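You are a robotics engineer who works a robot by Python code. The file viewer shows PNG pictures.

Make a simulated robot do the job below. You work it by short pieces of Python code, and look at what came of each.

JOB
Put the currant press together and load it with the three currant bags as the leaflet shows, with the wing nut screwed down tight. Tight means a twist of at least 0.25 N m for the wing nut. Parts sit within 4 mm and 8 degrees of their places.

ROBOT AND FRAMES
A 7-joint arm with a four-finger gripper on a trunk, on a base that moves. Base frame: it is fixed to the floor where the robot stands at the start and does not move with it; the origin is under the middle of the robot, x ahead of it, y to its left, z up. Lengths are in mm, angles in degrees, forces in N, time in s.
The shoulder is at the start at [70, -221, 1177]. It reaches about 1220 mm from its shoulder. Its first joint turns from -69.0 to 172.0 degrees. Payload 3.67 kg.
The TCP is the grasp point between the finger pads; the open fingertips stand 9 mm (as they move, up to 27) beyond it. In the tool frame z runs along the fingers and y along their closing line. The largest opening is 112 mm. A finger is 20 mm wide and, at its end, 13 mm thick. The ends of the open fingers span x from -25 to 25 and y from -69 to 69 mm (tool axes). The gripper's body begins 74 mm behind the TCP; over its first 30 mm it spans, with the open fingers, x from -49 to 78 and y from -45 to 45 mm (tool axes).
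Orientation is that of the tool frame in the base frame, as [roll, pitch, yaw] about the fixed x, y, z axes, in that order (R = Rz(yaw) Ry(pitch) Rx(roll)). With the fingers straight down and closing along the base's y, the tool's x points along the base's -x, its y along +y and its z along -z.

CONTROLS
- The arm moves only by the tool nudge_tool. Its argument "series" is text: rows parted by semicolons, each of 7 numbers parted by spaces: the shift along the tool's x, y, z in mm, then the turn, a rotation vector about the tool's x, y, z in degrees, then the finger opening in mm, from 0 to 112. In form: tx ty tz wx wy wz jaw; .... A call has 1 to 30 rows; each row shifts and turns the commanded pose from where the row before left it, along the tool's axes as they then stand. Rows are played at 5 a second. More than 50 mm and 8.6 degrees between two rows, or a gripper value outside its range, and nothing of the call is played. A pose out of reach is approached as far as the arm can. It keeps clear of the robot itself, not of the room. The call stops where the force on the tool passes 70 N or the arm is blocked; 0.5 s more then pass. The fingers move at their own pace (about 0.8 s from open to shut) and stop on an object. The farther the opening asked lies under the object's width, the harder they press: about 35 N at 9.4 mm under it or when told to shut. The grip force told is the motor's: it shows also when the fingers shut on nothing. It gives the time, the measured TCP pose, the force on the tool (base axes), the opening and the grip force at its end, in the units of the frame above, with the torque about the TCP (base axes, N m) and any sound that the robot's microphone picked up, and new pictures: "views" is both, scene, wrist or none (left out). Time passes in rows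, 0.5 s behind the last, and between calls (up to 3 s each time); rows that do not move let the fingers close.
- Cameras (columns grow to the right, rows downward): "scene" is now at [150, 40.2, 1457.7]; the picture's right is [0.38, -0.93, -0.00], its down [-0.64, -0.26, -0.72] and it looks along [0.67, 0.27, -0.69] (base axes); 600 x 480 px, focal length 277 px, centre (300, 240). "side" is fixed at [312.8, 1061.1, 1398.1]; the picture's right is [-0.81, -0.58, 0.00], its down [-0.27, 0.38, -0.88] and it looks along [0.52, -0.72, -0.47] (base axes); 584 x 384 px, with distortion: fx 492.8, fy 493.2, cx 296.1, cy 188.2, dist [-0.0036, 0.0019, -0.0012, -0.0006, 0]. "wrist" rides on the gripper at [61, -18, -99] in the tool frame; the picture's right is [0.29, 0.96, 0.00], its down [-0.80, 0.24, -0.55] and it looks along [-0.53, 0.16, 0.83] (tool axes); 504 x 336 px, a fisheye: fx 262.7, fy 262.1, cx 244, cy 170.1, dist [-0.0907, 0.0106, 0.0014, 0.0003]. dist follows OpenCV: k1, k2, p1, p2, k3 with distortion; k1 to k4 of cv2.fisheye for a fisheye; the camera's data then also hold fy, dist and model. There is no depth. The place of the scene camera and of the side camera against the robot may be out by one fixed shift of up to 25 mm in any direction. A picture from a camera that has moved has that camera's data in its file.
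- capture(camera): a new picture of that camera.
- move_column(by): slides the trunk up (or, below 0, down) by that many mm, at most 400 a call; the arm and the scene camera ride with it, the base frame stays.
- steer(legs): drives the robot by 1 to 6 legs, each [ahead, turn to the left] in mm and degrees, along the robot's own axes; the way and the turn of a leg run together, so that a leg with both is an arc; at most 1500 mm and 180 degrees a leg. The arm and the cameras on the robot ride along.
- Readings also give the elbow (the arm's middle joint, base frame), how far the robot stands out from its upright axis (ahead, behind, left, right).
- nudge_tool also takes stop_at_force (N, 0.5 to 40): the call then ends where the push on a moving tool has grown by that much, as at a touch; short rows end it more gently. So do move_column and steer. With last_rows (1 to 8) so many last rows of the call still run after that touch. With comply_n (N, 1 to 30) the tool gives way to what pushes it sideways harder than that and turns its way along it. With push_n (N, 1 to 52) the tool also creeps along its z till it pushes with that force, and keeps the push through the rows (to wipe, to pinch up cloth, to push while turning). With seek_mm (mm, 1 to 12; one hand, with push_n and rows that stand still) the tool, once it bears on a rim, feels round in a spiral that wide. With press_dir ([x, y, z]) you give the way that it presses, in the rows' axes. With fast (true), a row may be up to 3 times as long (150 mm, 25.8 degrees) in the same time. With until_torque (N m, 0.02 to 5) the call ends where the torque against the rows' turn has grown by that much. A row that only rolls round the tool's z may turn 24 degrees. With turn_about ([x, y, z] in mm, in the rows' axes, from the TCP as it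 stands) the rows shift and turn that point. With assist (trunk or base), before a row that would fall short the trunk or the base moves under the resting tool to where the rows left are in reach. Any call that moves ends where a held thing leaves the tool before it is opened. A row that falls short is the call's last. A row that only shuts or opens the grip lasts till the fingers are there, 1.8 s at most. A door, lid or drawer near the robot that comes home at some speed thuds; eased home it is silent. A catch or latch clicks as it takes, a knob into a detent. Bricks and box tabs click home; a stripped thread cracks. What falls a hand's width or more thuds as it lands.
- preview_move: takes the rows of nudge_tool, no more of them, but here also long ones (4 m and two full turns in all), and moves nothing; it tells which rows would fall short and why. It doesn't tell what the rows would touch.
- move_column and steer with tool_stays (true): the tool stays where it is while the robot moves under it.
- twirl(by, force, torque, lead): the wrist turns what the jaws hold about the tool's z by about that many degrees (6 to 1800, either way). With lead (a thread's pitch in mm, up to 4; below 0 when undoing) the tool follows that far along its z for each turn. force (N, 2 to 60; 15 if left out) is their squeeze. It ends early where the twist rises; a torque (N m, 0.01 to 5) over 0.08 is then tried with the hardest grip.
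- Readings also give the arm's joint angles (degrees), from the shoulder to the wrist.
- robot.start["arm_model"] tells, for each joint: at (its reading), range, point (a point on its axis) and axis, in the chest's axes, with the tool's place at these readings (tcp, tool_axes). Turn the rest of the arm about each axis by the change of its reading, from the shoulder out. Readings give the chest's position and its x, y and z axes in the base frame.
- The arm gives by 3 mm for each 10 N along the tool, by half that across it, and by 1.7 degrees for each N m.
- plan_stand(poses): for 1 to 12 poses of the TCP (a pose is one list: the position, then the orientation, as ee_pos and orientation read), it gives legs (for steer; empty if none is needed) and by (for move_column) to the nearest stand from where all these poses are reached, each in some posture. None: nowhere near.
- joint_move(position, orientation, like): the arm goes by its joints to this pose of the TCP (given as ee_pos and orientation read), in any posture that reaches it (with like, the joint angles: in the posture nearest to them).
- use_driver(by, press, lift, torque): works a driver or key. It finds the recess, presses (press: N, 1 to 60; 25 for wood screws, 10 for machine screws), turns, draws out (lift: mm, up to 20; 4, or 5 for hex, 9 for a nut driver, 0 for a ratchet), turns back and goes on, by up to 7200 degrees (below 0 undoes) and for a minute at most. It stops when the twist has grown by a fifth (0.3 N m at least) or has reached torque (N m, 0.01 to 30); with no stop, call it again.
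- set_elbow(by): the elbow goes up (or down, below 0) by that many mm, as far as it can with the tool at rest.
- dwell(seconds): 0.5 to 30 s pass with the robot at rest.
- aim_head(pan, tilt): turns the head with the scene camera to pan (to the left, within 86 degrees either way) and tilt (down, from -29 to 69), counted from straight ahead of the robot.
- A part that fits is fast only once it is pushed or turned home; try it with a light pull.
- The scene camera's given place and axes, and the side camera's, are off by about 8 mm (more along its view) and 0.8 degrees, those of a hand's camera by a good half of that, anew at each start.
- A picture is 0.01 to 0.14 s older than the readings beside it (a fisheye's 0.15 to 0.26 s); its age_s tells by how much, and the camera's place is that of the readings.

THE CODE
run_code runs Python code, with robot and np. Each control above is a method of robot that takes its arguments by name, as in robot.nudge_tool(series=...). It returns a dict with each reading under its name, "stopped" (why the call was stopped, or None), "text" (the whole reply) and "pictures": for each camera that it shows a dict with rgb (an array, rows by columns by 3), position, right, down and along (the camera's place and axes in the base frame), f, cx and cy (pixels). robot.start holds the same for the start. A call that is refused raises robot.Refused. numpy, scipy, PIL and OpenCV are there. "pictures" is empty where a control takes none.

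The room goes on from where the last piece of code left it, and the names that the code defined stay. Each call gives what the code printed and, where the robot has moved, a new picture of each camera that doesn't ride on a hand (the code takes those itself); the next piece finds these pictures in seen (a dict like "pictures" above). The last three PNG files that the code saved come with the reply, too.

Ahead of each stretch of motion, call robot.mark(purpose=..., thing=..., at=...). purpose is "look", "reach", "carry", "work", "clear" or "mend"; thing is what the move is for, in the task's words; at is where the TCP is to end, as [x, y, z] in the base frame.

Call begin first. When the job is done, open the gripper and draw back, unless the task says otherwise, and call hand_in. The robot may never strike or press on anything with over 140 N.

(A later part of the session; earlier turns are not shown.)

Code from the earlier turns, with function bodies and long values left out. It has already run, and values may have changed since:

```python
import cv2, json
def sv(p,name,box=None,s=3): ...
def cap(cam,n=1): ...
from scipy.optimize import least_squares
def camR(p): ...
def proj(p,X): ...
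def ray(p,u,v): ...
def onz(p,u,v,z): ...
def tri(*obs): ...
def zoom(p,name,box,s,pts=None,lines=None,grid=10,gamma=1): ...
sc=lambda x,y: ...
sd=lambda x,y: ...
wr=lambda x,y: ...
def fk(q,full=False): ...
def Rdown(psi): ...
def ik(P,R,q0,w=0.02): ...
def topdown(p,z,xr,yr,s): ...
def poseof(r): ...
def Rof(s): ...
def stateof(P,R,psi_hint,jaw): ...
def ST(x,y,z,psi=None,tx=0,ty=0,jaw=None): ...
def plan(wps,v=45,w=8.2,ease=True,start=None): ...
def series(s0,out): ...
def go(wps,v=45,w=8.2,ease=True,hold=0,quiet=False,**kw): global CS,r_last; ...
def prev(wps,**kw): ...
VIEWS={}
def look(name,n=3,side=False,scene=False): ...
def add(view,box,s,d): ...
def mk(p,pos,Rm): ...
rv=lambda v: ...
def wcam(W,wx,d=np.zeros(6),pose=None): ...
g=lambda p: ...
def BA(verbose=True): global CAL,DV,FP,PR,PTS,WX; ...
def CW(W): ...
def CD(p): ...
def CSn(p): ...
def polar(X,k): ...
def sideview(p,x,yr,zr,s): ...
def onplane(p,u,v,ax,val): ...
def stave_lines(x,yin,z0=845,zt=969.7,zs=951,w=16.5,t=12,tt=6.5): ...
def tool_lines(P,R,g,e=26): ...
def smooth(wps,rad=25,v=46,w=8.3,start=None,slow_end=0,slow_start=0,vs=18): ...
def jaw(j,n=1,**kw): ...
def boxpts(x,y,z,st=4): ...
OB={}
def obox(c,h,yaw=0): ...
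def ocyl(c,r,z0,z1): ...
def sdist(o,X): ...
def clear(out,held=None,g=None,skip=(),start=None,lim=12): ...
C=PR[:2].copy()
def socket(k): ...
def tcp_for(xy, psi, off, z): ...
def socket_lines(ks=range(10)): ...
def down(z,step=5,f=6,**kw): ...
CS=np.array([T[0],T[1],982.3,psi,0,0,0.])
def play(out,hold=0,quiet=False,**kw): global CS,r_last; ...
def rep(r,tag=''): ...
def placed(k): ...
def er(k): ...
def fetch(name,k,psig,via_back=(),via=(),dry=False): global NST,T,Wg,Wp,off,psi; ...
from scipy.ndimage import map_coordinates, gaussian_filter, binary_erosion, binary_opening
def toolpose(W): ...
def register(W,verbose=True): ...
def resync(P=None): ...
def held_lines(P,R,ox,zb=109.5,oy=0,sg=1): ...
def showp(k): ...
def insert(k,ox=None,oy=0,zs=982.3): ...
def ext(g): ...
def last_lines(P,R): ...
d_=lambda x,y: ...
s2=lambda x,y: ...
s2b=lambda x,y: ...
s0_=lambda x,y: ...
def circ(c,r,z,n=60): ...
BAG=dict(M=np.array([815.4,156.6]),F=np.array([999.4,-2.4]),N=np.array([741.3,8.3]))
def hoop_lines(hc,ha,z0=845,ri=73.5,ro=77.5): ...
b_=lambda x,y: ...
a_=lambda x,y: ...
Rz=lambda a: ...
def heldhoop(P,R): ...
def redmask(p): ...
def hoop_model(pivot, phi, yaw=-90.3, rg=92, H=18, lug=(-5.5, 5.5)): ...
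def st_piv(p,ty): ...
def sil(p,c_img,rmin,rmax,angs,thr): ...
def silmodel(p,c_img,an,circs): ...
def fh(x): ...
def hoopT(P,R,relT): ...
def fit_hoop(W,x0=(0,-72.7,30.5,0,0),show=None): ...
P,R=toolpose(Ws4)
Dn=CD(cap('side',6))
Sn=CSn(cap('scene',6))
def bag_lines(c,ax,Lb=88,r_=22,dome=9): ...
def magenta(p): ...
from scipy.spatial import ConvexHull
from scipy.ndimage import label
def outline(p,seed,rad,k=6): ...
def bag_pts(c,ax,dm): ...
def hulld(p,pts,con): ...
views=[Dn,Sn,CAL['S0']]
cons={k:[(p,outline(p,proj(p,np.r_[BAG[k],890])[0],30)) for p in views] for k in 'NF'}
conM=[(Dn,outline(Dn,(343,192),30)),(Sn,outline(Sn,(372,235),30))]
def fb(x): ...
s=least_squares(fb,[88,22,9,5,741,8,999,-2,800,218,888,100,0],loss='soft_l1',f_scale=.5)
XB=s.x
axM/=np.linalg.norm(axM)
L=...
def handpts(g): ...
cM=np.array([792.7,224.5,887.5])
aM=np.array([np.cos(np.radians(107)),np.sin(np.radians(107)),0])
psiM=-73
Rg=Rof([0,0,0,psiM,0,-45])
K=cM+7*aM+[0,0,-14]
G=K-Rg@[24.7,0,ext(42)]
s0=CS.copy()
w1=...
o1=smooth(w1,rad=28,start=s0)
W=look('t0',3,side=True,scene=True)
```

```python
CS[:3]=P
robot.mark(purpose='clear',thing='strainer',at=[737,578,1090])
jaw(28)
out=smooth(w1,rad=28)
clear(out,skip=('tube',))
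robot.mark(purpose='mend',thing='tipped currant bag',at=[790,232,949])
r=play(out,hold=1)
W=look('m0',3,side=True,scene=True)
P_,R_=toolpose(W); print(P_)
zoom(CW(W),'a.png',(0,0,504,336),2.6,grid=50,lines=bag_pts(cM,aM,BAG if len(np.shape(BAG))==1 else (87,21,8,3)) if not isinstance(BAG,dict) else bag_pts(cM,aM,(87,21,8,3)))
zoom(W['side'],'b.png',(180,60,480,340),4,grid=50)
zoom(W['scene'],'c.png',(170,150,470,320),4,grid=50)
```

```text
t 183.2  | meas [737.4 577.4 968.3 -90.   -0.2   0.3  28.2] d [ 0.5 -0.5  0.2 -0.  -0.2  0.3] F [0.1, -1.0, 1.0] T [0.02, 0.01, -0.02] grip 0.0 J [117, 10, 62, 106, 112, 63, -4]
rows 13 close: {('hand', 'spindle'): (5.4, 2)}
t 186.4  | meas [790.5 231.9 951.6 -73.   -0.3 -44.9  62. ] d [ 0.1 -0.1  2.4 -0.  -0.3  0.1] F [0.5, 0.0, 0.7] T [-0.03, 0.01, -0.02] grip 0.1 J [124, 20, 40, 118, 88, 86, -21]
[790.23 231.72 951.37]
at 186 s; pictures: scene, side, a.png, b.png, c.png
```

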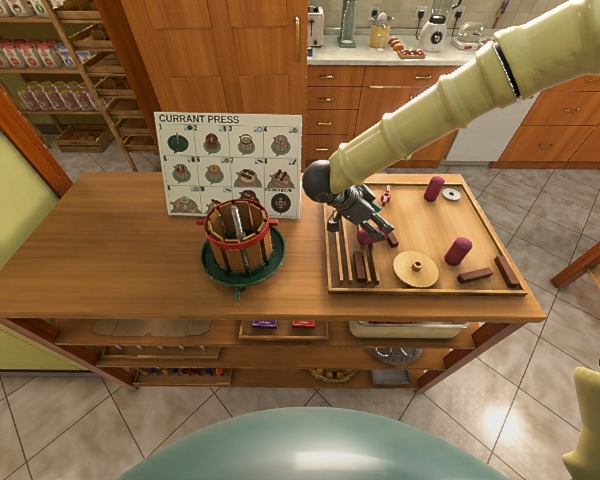

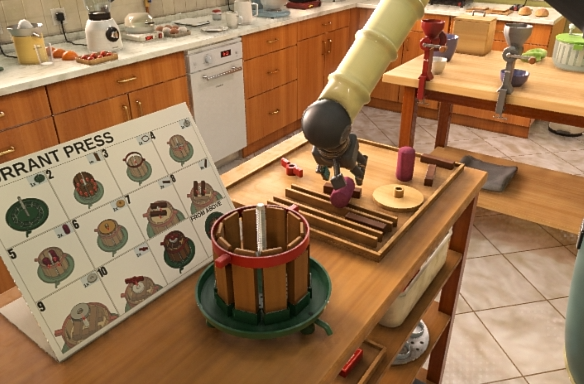

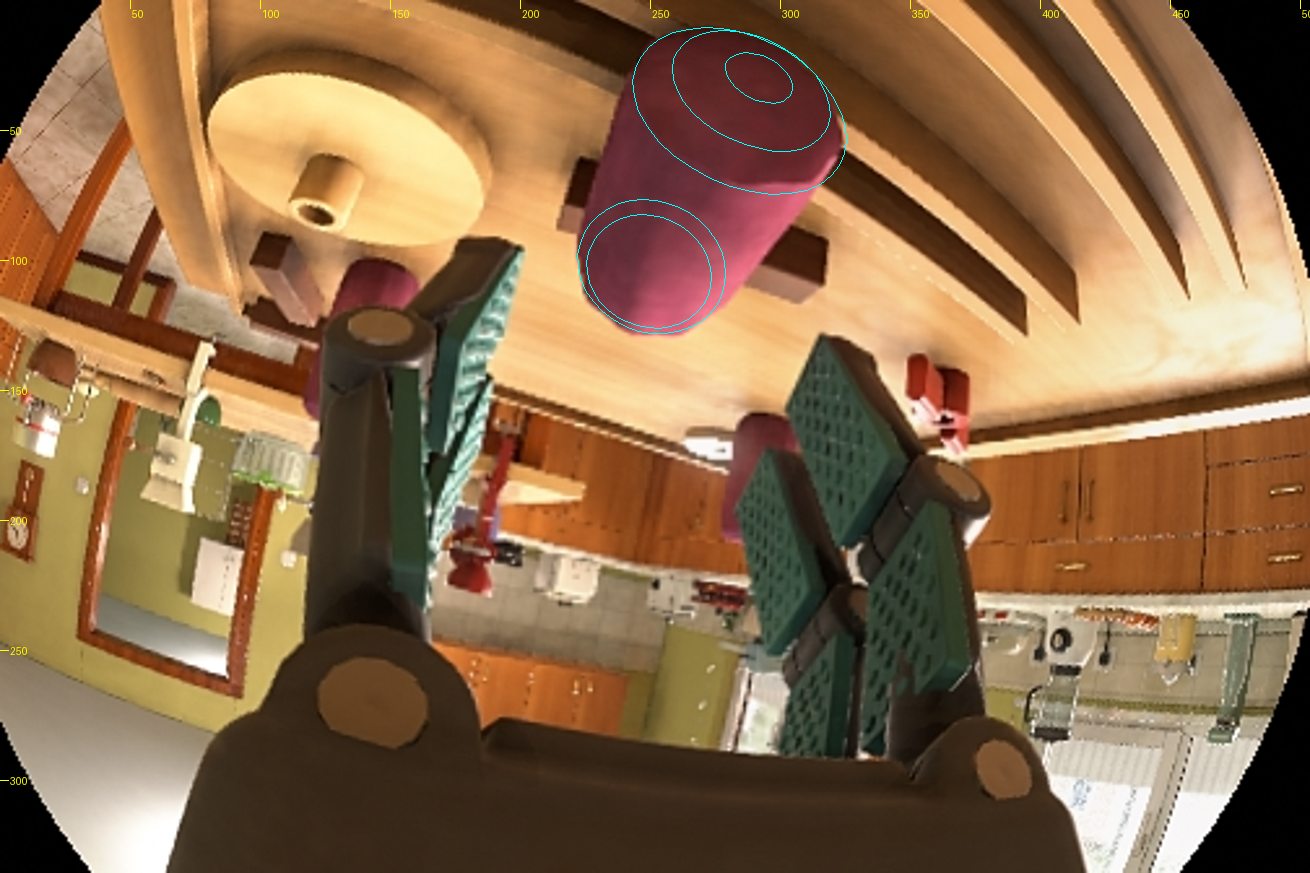

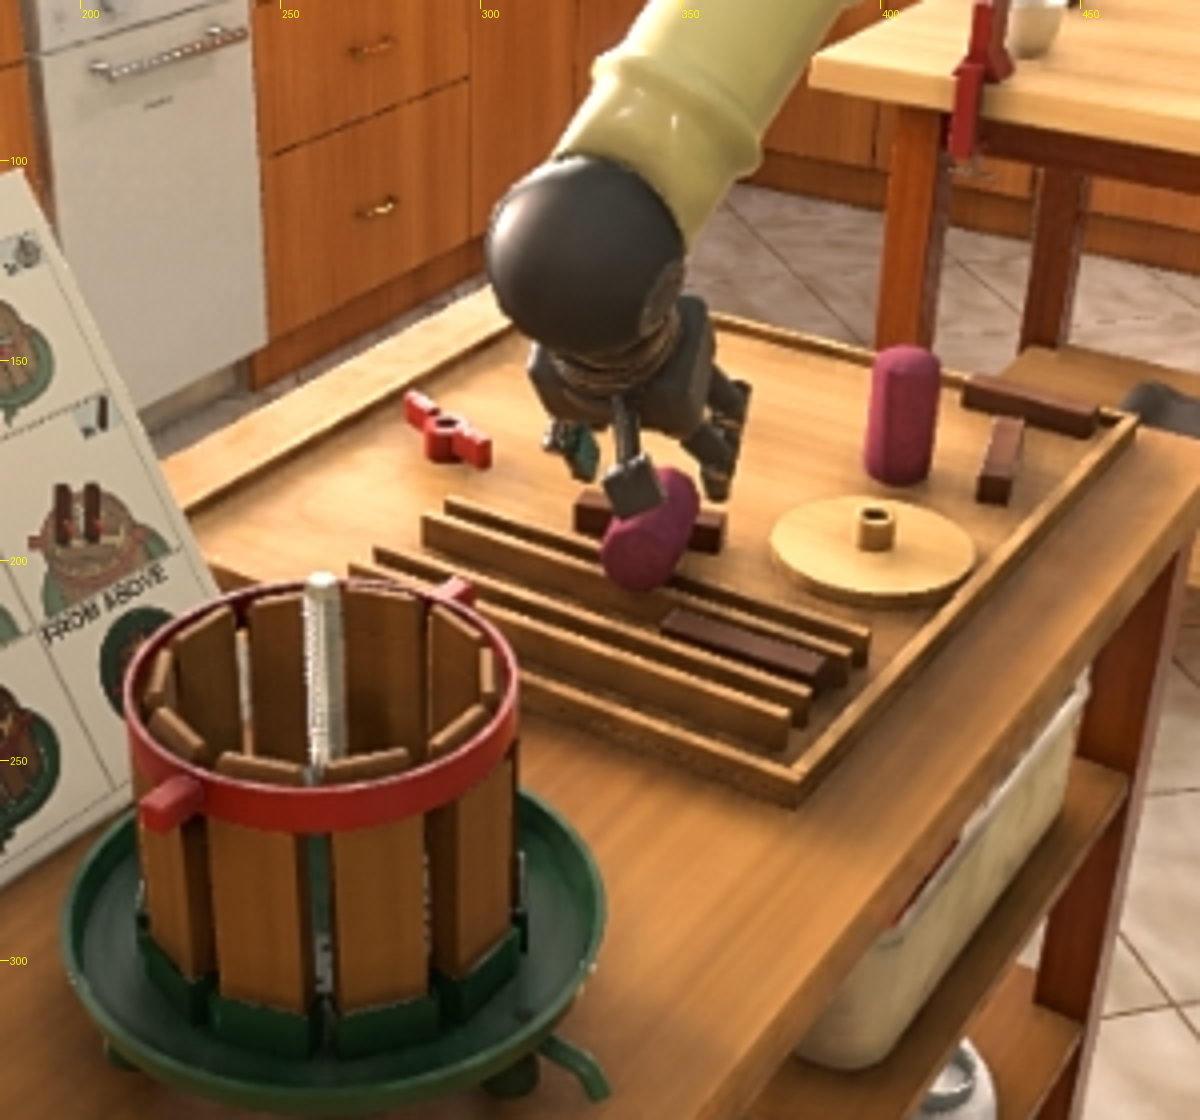

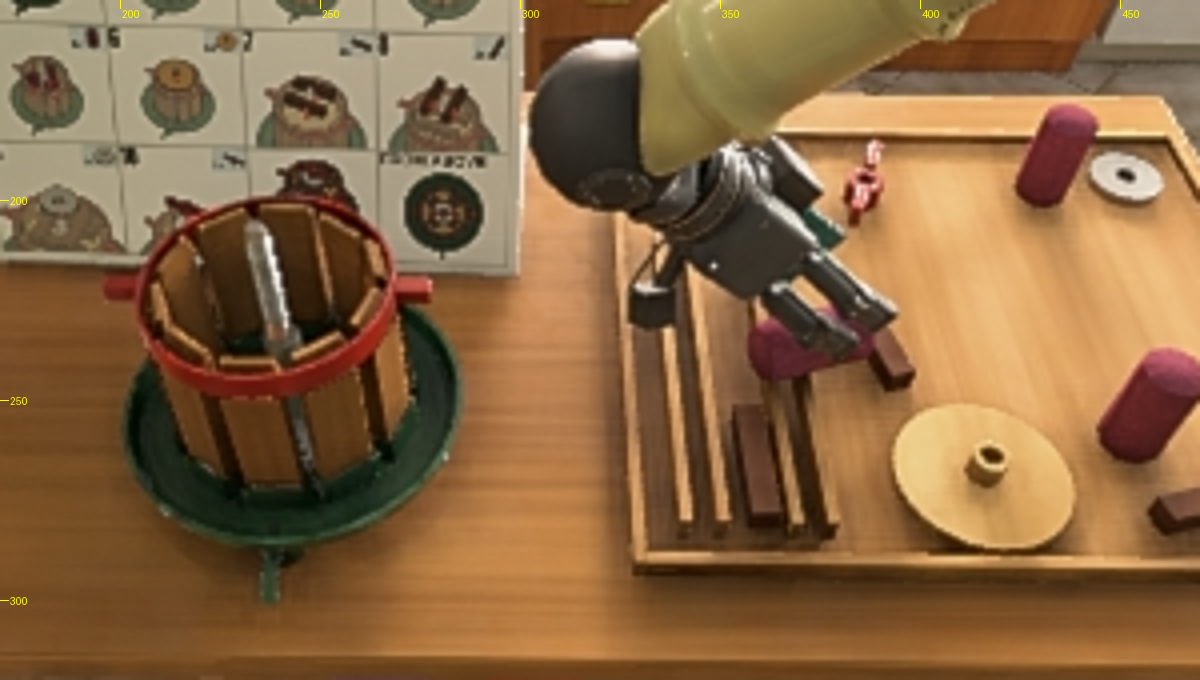

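```python
CS[:3]=P_
robot.mark(purpose='mend',thing='tipped currant bag',at=[790,232,909])
out=[ST(*(CS[:3]+(G-CS[:3])*f),-73,0,-45,62) for f in np.linspace(0,1,9)[1:]]
r=play(out,stop_at_force=5)
if not r['stopped']:
    r=jaw(20,2)
W=look('m1',3,side=True,scene=True)
P_,R_=toolpose(W); print(P_)
zoom(CW(W),'a.png',(0,0,504,336),2.6,grid=50,lines=bag_pts(cM,aM,(87,21,8,3)))
zoom(W['side'],'b.png',(270,120,420,250),7,grid=50)
zoom(W['scene'],'c.png',(300,170,430,280),8,grid=50)
```

```text
t 188.5  | meas [791.4 232.9 908.1 -73.1  -0.2 -45.1  61.8] d [ 1.   0.9 -1.1 -0.1 -0.2 -0.1] F [-0.3, -0.3, -0.6] T [0.02, 0.0, 0.01] grip 0.0 J [121, 19, 38, 117, 86, 85, -18]
t 189.2  | meas [790.1 232.2 907.  -73.1  -0.2 -44.8  41.7] d [-0.3  0.2 -2.2 -0.1 -0.2  0.2] F [0.2, 0.6, 2.1] T [-0.01, -0.02, 0.0] grip 34.5 J [121, 19, 38, 117, 86, 85, -18]
[789.98 232.21 907.47]
at 189 s; pictures: scene, side, a.png, b.png, c.png
```

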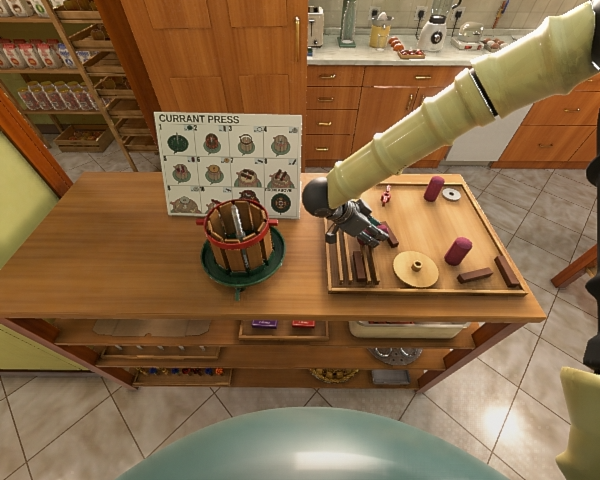

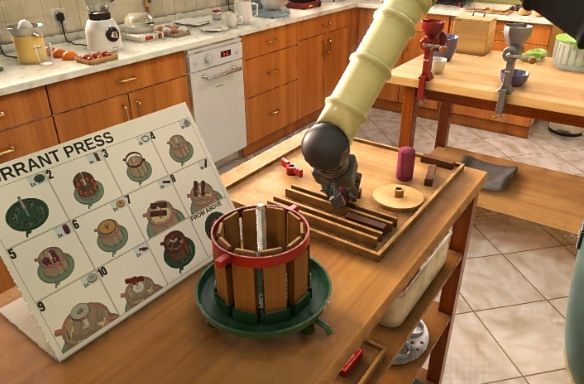

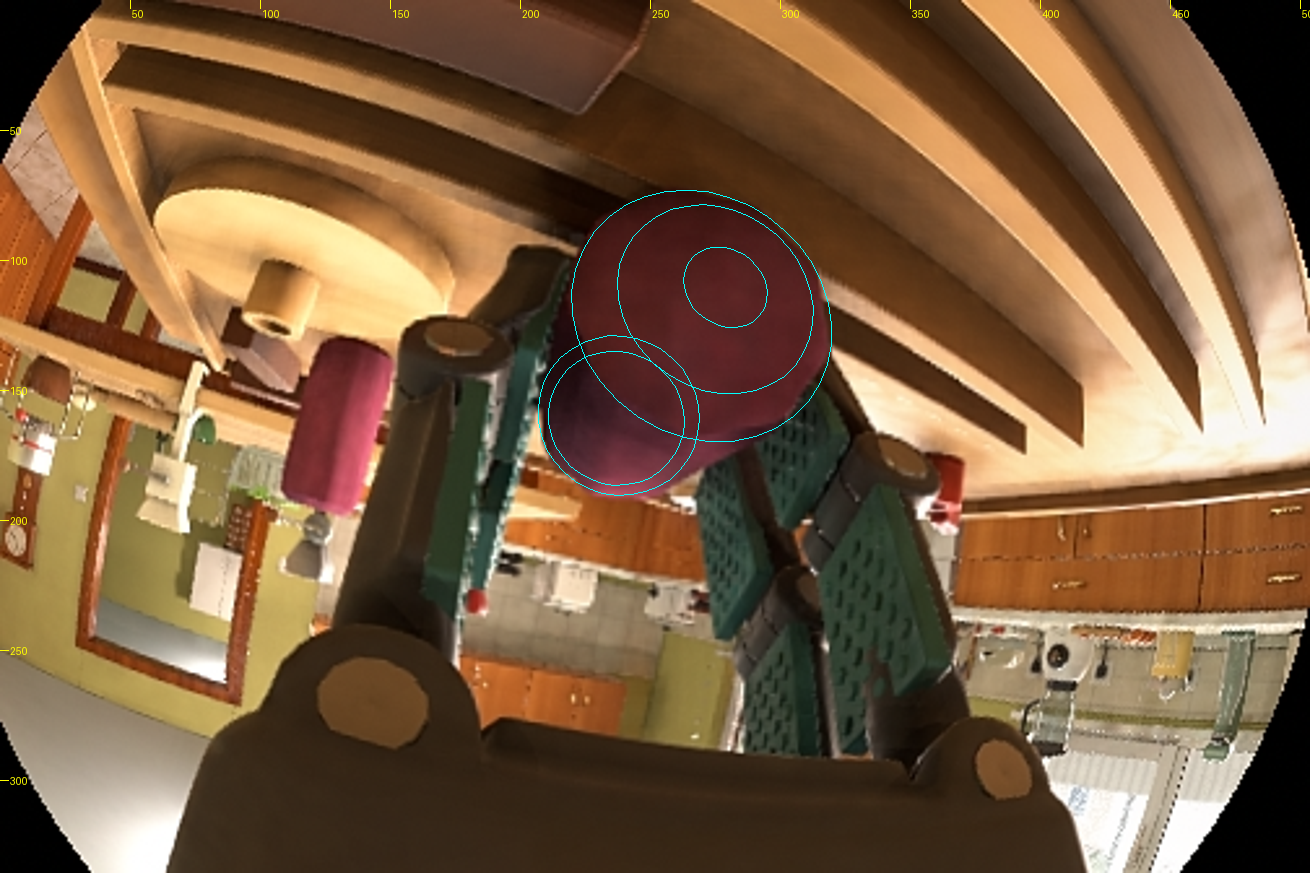

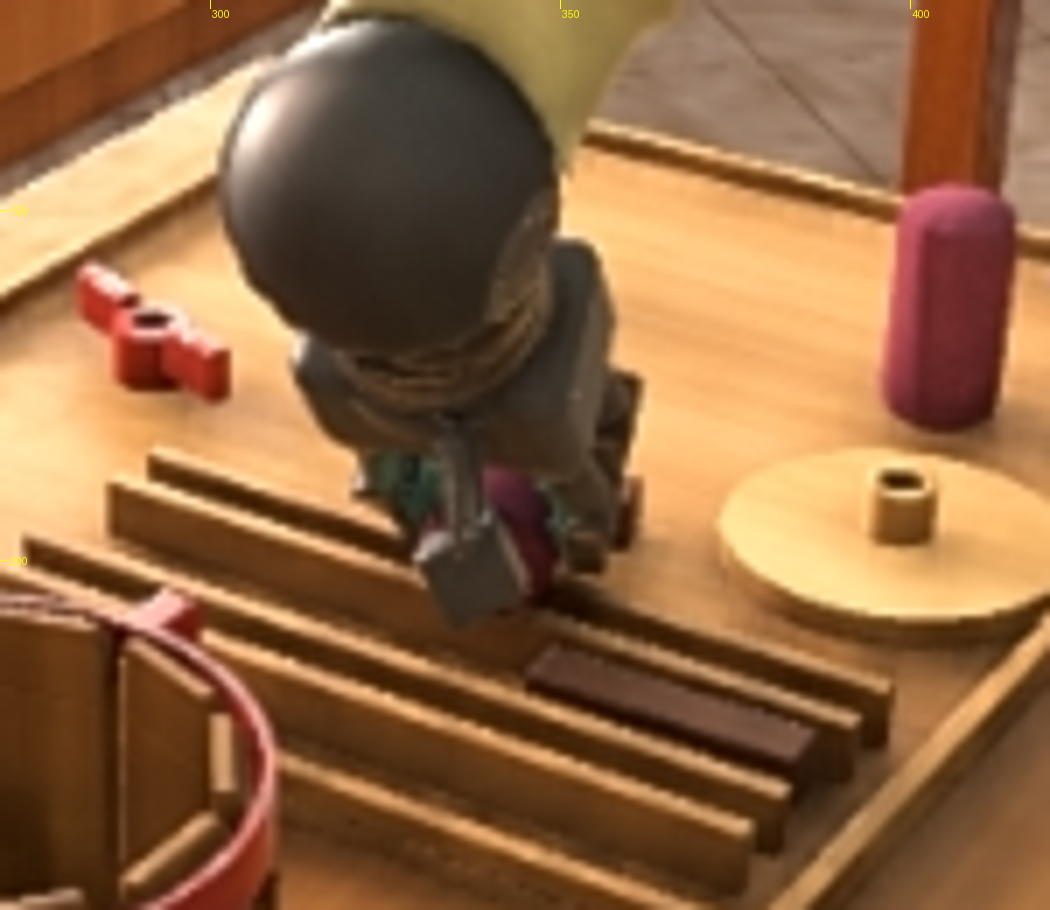

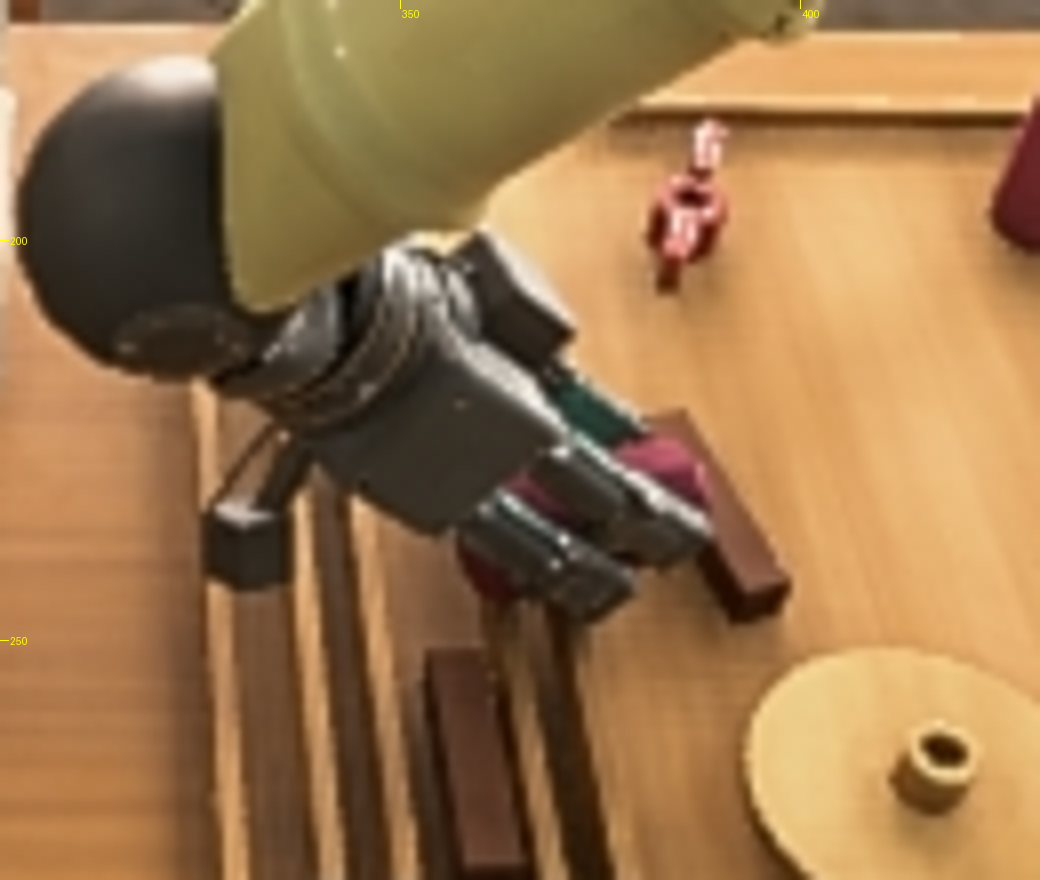

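```python
CS[:3]=P_
Rg=Rof(CS); cT=Rg.T@(np.array([792.3,224.5,887.5])-P_); aT=Rg.T@aM; print(cT,aT)
BD=(87,21,8,3)
heldM=np.vstack(bag_pts(cT,aT,BD))
sE=ST(0,0,0,-60,0,45,20); RE=Rof(sE); print(RE@aT)
spot=np.array([742,402,838+43.5])
PE=spot-RE@cT; print(PE)
wps=[ST(P_[0],P_[1],P_[2]+45,-73,0,-42,20),ST(*(PE+[5,-25,75]),-62,0,35,20),ST(*(PE+[0,0,16]),-60,0,45,20)]
out=smooth(wps,rad=16)
clear(out,held=heldM,g=42)
print(prev(wps))
```

```text
[ 8.42 -0.04 19.81] [ 0.71  0.   -0.71]
[ 0. -0.  1.]
[752.02 384.73 889.55]
rows 13 close: {('held', 'rails'): (8.4, 0)}
every row is in reach
at 189 s; pictures: scene, side
```

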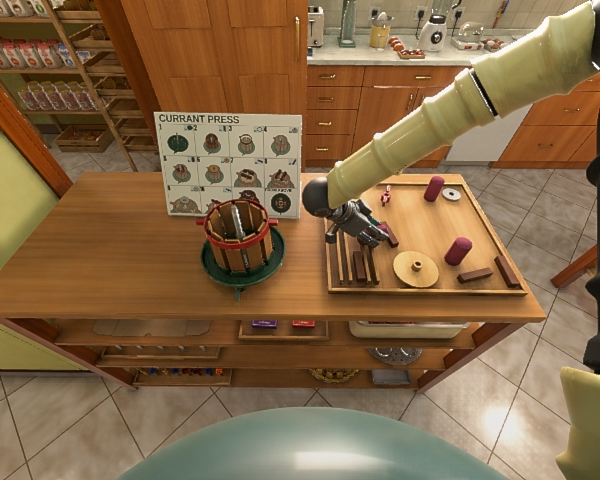

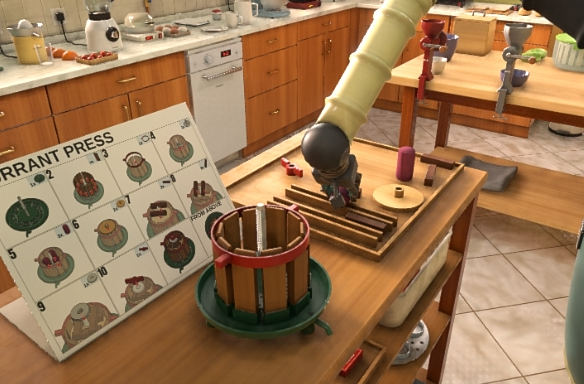

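```python
robot.mark(purpose='mend',thing='tipped currant bag',at=[752,385,890])
r=play(out,hold=1)
W=look('m2',3,side=True,scene=True)
P_,R_=toolpose(W); print(P_)
L=[x@R_.T+P_ for x in bag_pts(cT,aT,BD)]
zoom(CW(W),'a.png',(0,0,504,336),2.6,grid=50,lines=L)
zoom(CD(W['side']),'b.png',(250,120,420,290),6,grid=50,lines=L)
zoom(CSn(W['scene']),'c.png',(260,170,400,290),8,grid=50,lines=L)
```

```text
t 192.4  | meas [754.4 384.1 906.  -60.   -0.2  44.8  41.7] d [ 2.4 -0.6  0.4  0.  -0.2 -0.2] F [0.6, -0.5, -0.3] T [0.0, -0.01, 0.01] grip 35.1 J [95, 46, 70, 108, 134, 54, -78]
[753.05 384.28 906.55]
at 192 s; pictures: scene, side, a.png, b.png, c.png
```

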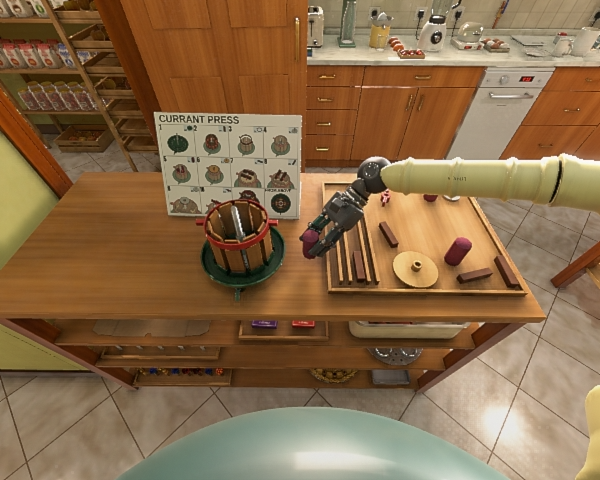

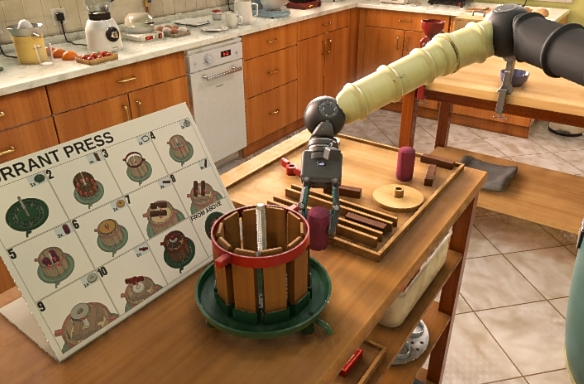

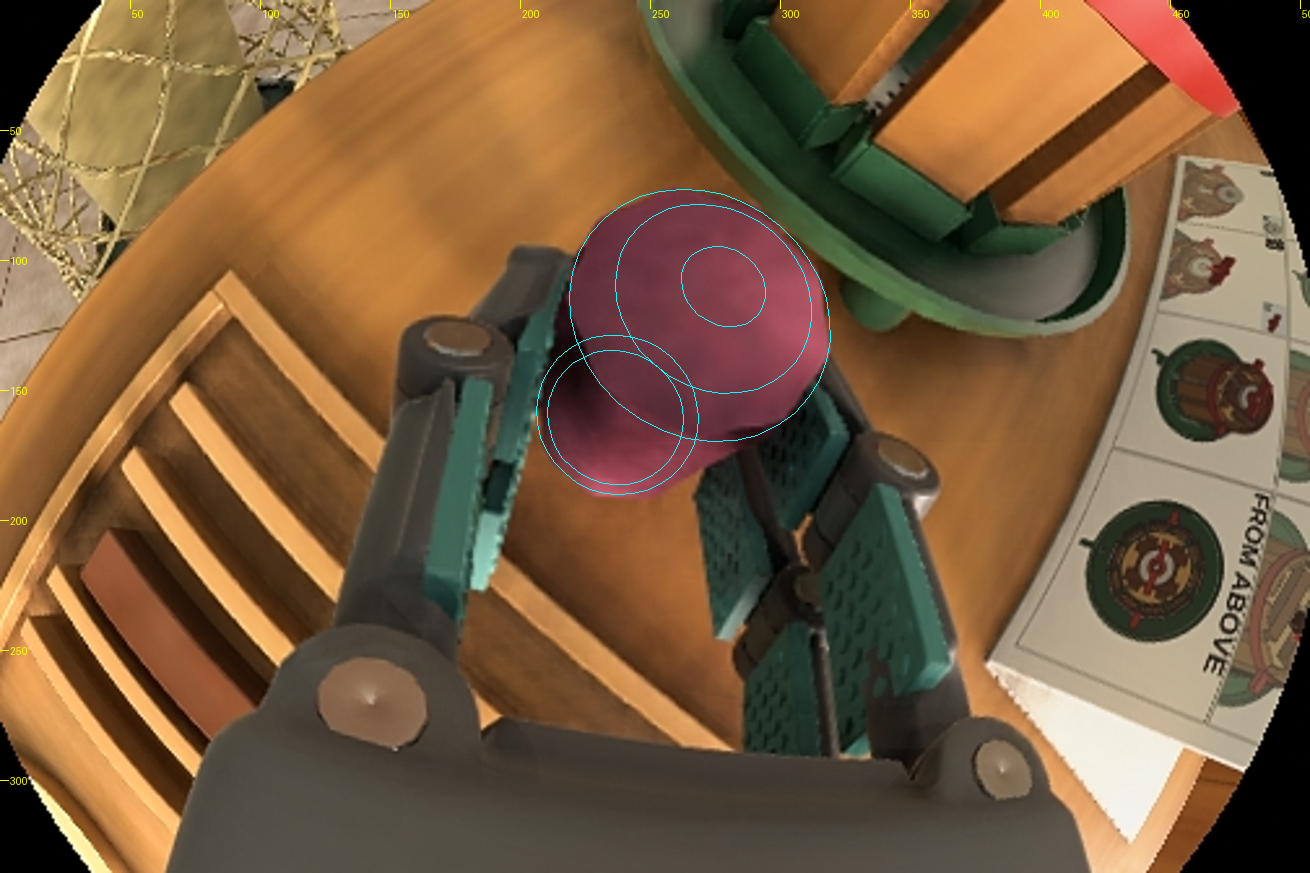

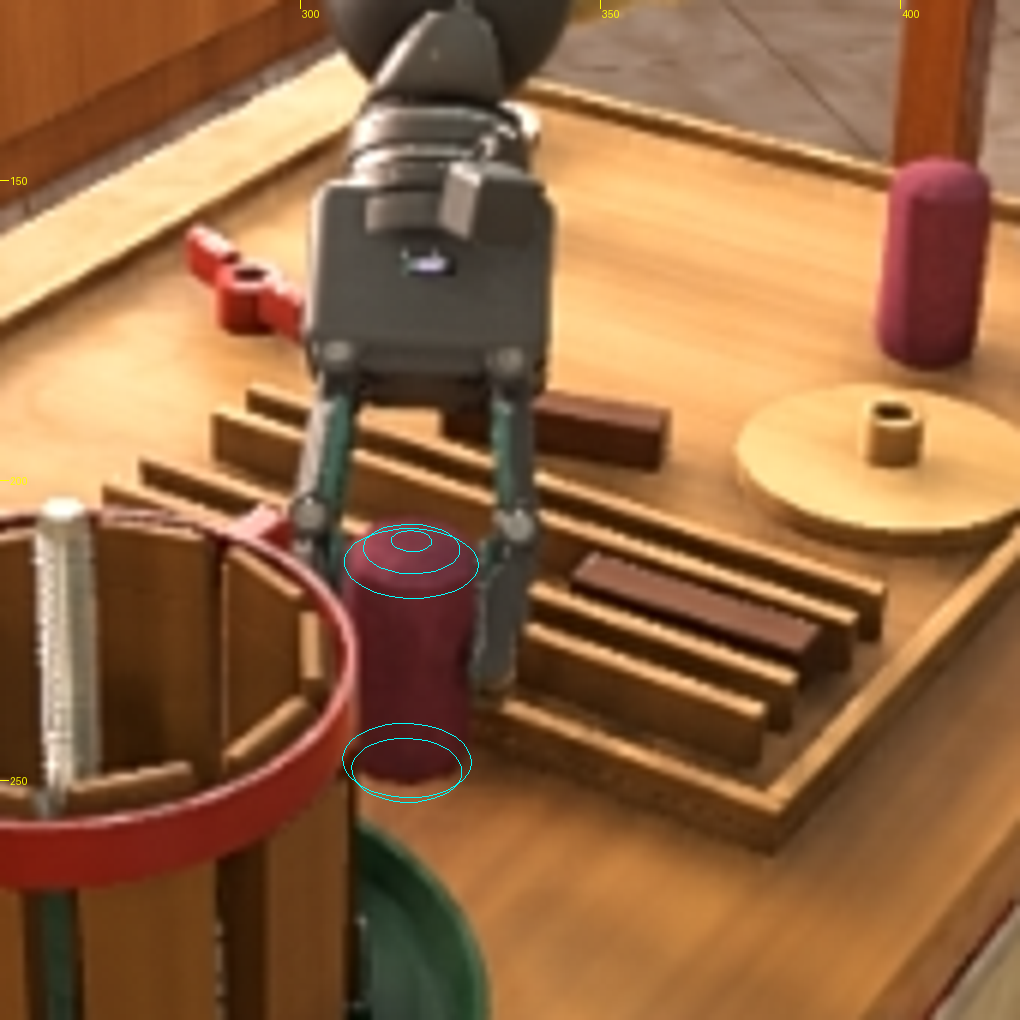

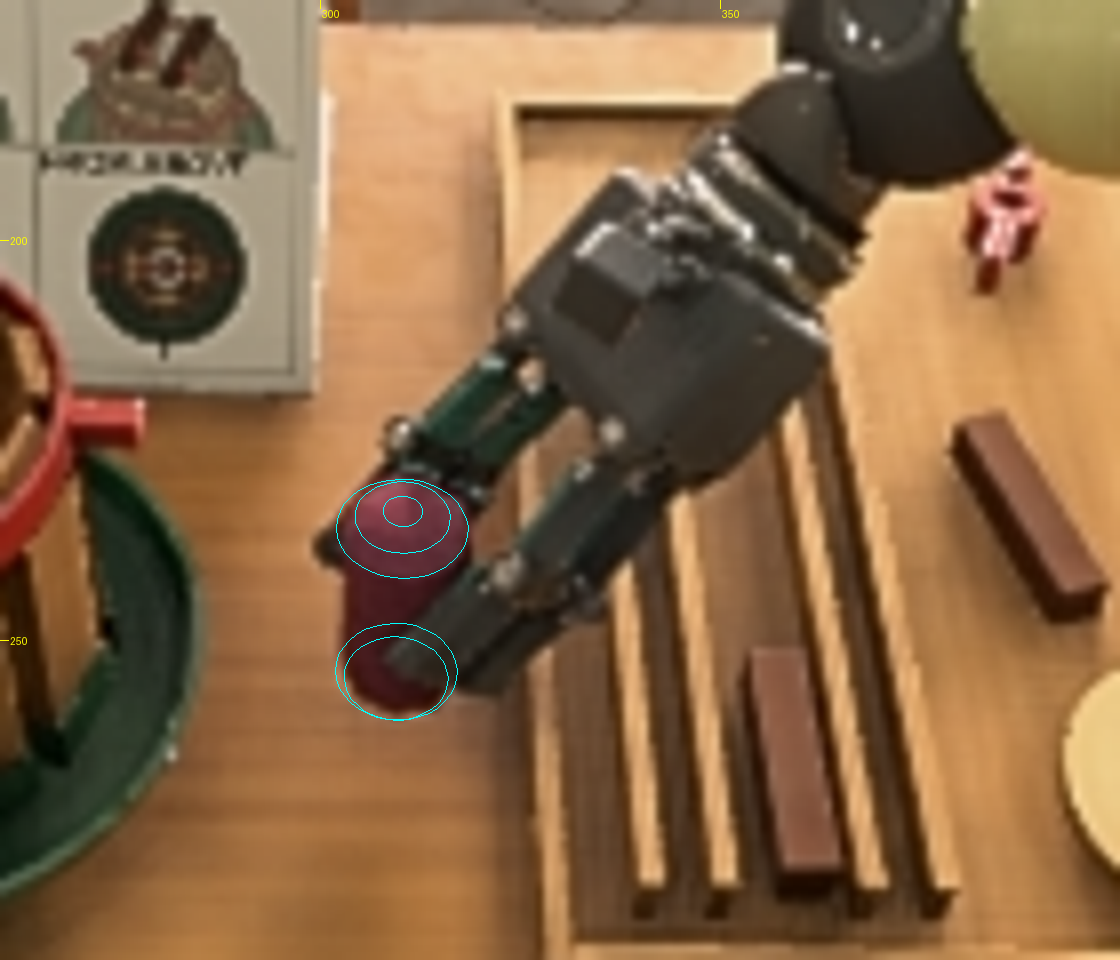

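```python
CS[:3]=P_
robot.mark(purpose='mend',thing='tipped currant bag',at=[753,384,887])
r=down(880,step=3,f=2.5)
W=look('m3',3,side=True,scene=True)
P_,R_=toolpose(W); print(P_, CS)
L=[x@R_.T+P_ for x in bag_pts(cT,aT,BD)]
zoom(CW(W),'a.png',(0,0,504,336),2.6,grid=50,lines=L)
zoom(CD(W['side']),'b.png',(280,180,370,280),10,grid=50,lines=L,gamma=.7)
zoom(CSn(W['scene']),'c.png',(280,210,360,280),12,grid=50,lines=L,gamma=.7)
```

```text
t 194.4 stopped in row 8: the force on the tool changed by as much a | meas [754.2 383.6 888.4 -60.   -0.2  45.   41.7] d [ 1.1 -0.7  0.   0.  -0.2  0. ] F [-0.3, -0.2, 1.2] T [0.05, 0.07, -0.01] grip 35.2 J [94, 46, 69, 108, 134, 54, -78]
[753.59 383.83 887.91] [753.05 384.28 888.4  -60.     0.    45.    20.  ]
at 194 s; pictures: scene, side, a.png, b.png, c.png
```

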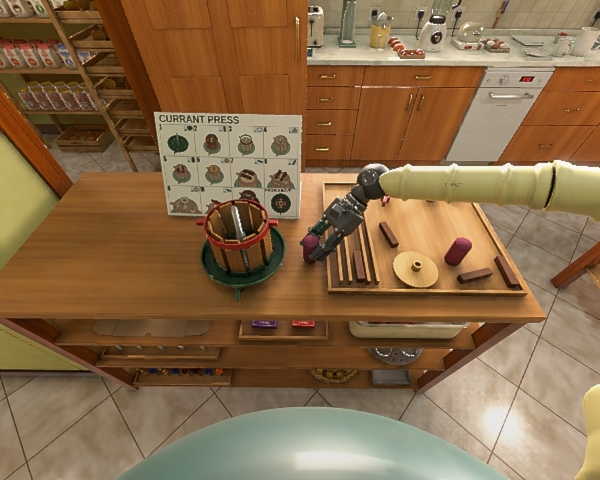

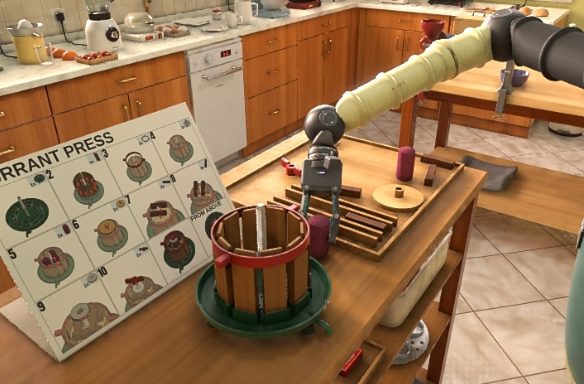

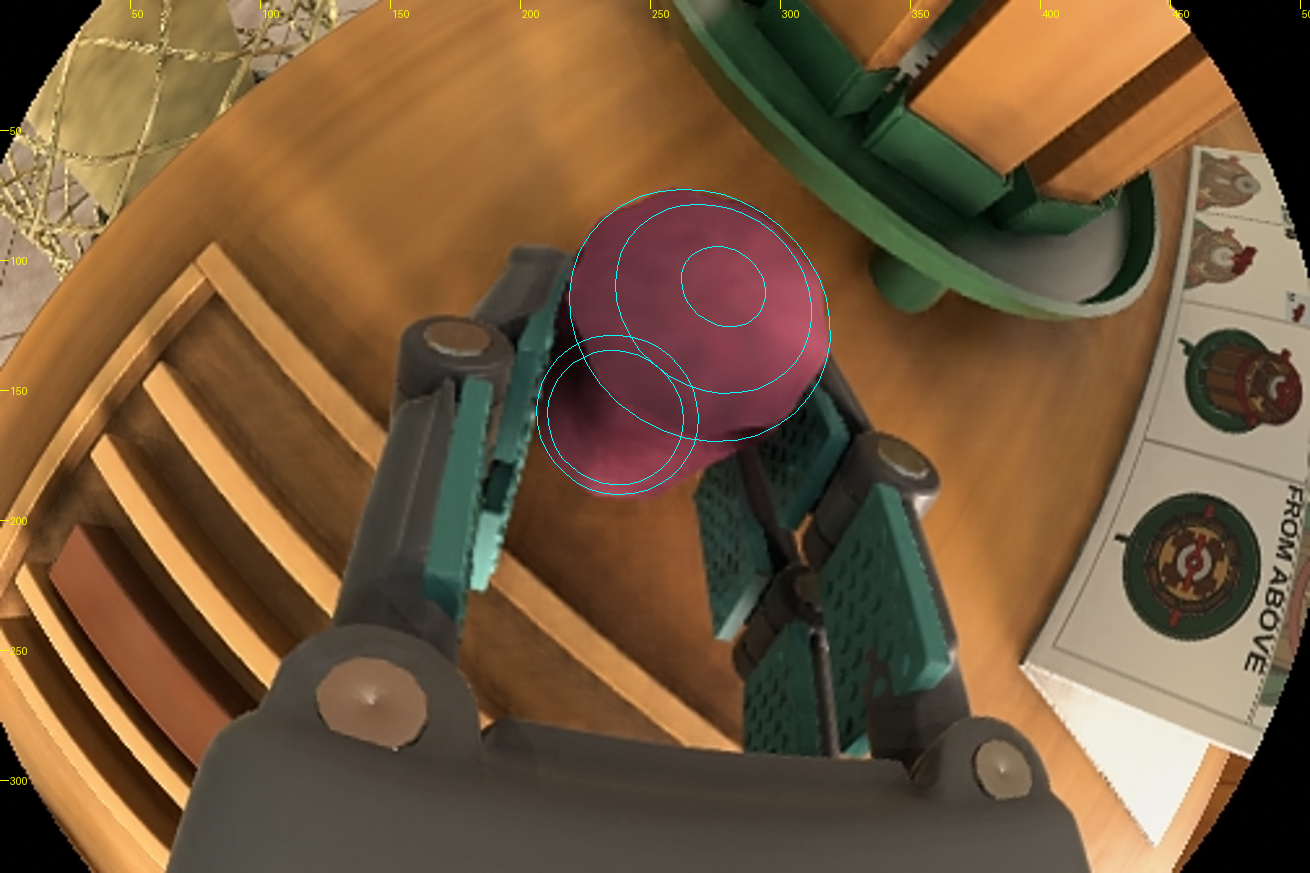

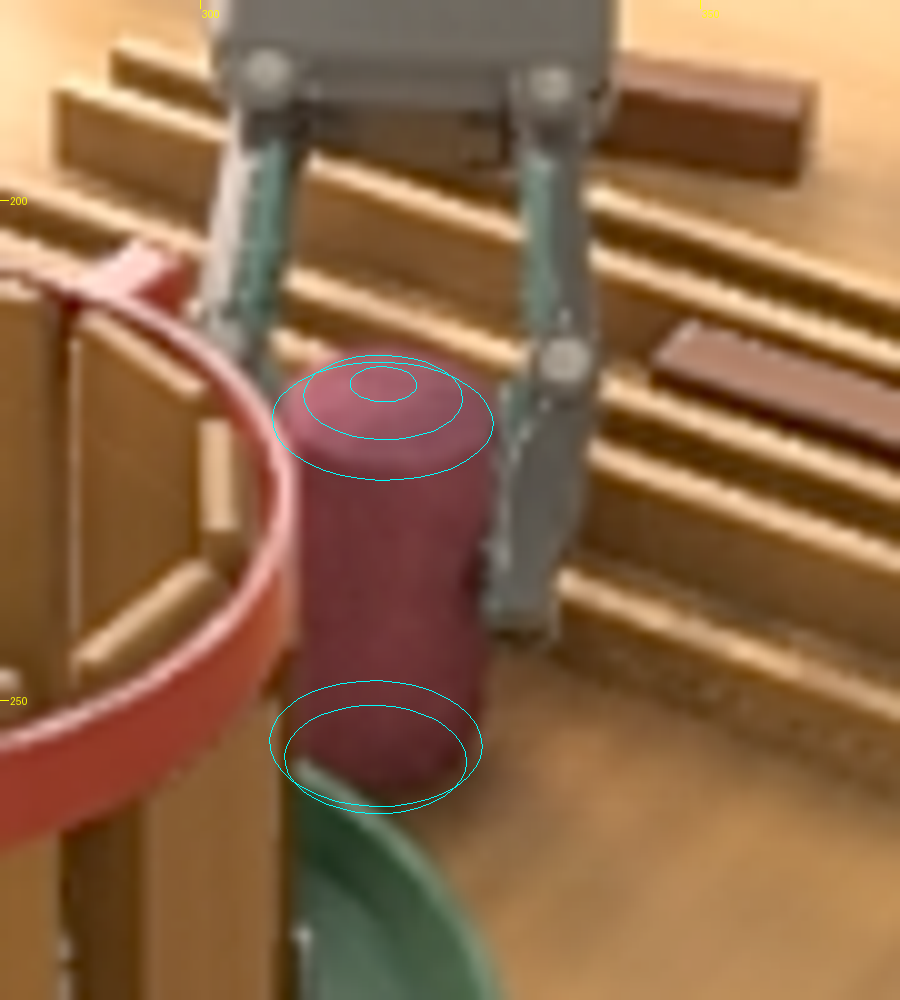

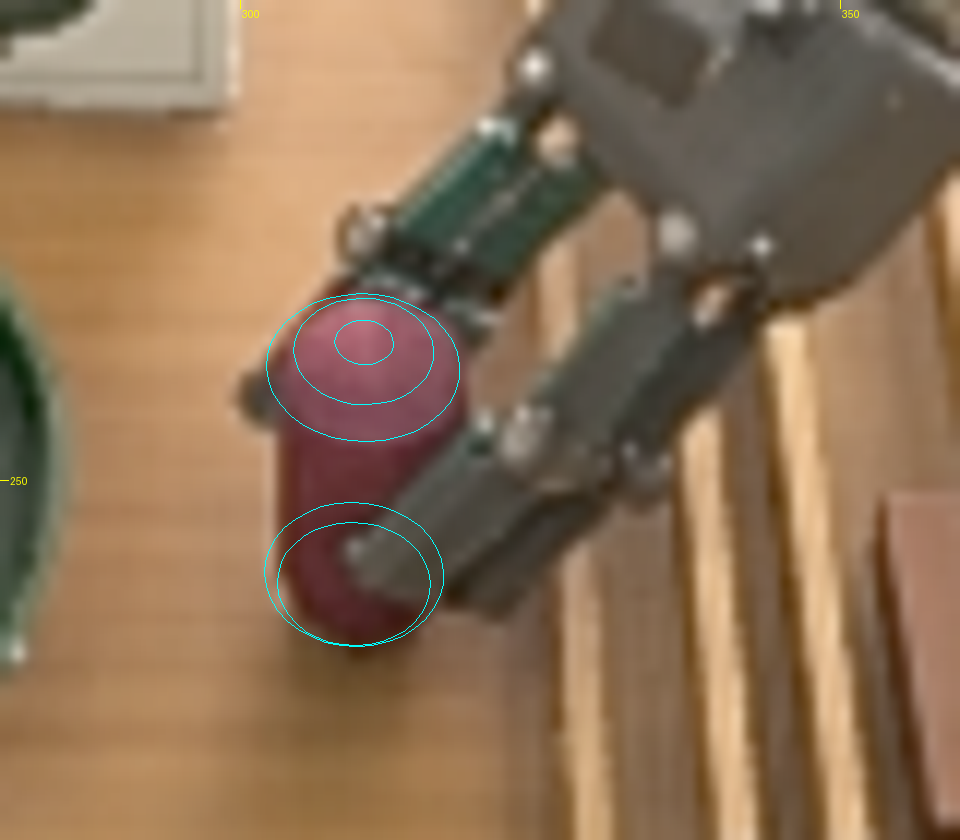

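```python
robot.mark(purpose='mend',thing='tipped currant bag',at=[753,384,888])
r=jaw(56,2)
W=look('m4',3,side=True,scene=True)
P_,R_=toolpose(W); print(P_, CS)
L=[x@R_.T+P_ for x in bag_pts(cT,aT,BD)]
cB=R_@cT+P_; print(cB)
zoom(CW(W),'a.png',(0,0,504,336),2.6,grid=50,lines=L)
zoom(CD(W['side']),'b.png',(280,180,370,280),10,grid=50,lines=L,gamma=.7)
zoom(CSn(W['scene']),'c.png',(280,210,360,280),12,grid=50,lines=L,gamma=.7)
```

```text
t 195.2  | meas [754.4 384.1 888.1 -60.   -0.2  45.   55.4] d [ 1.3 -0.2 -0.3  0.  -0.2  0. ] F [-0.6, 0.1, 0.5] T [-0.02, 0.02, 0.02] grip 0.0 J [94, 46, 69, 108, 134, 54, -78]
[753.82 384.35 887.62] [753.05 384.28 888.4  -60.     0.    45.    56.  ]
[743.84 401.63 879.55]
at 195 s; pictures: scene, side, a.png, b.png, c.png
```

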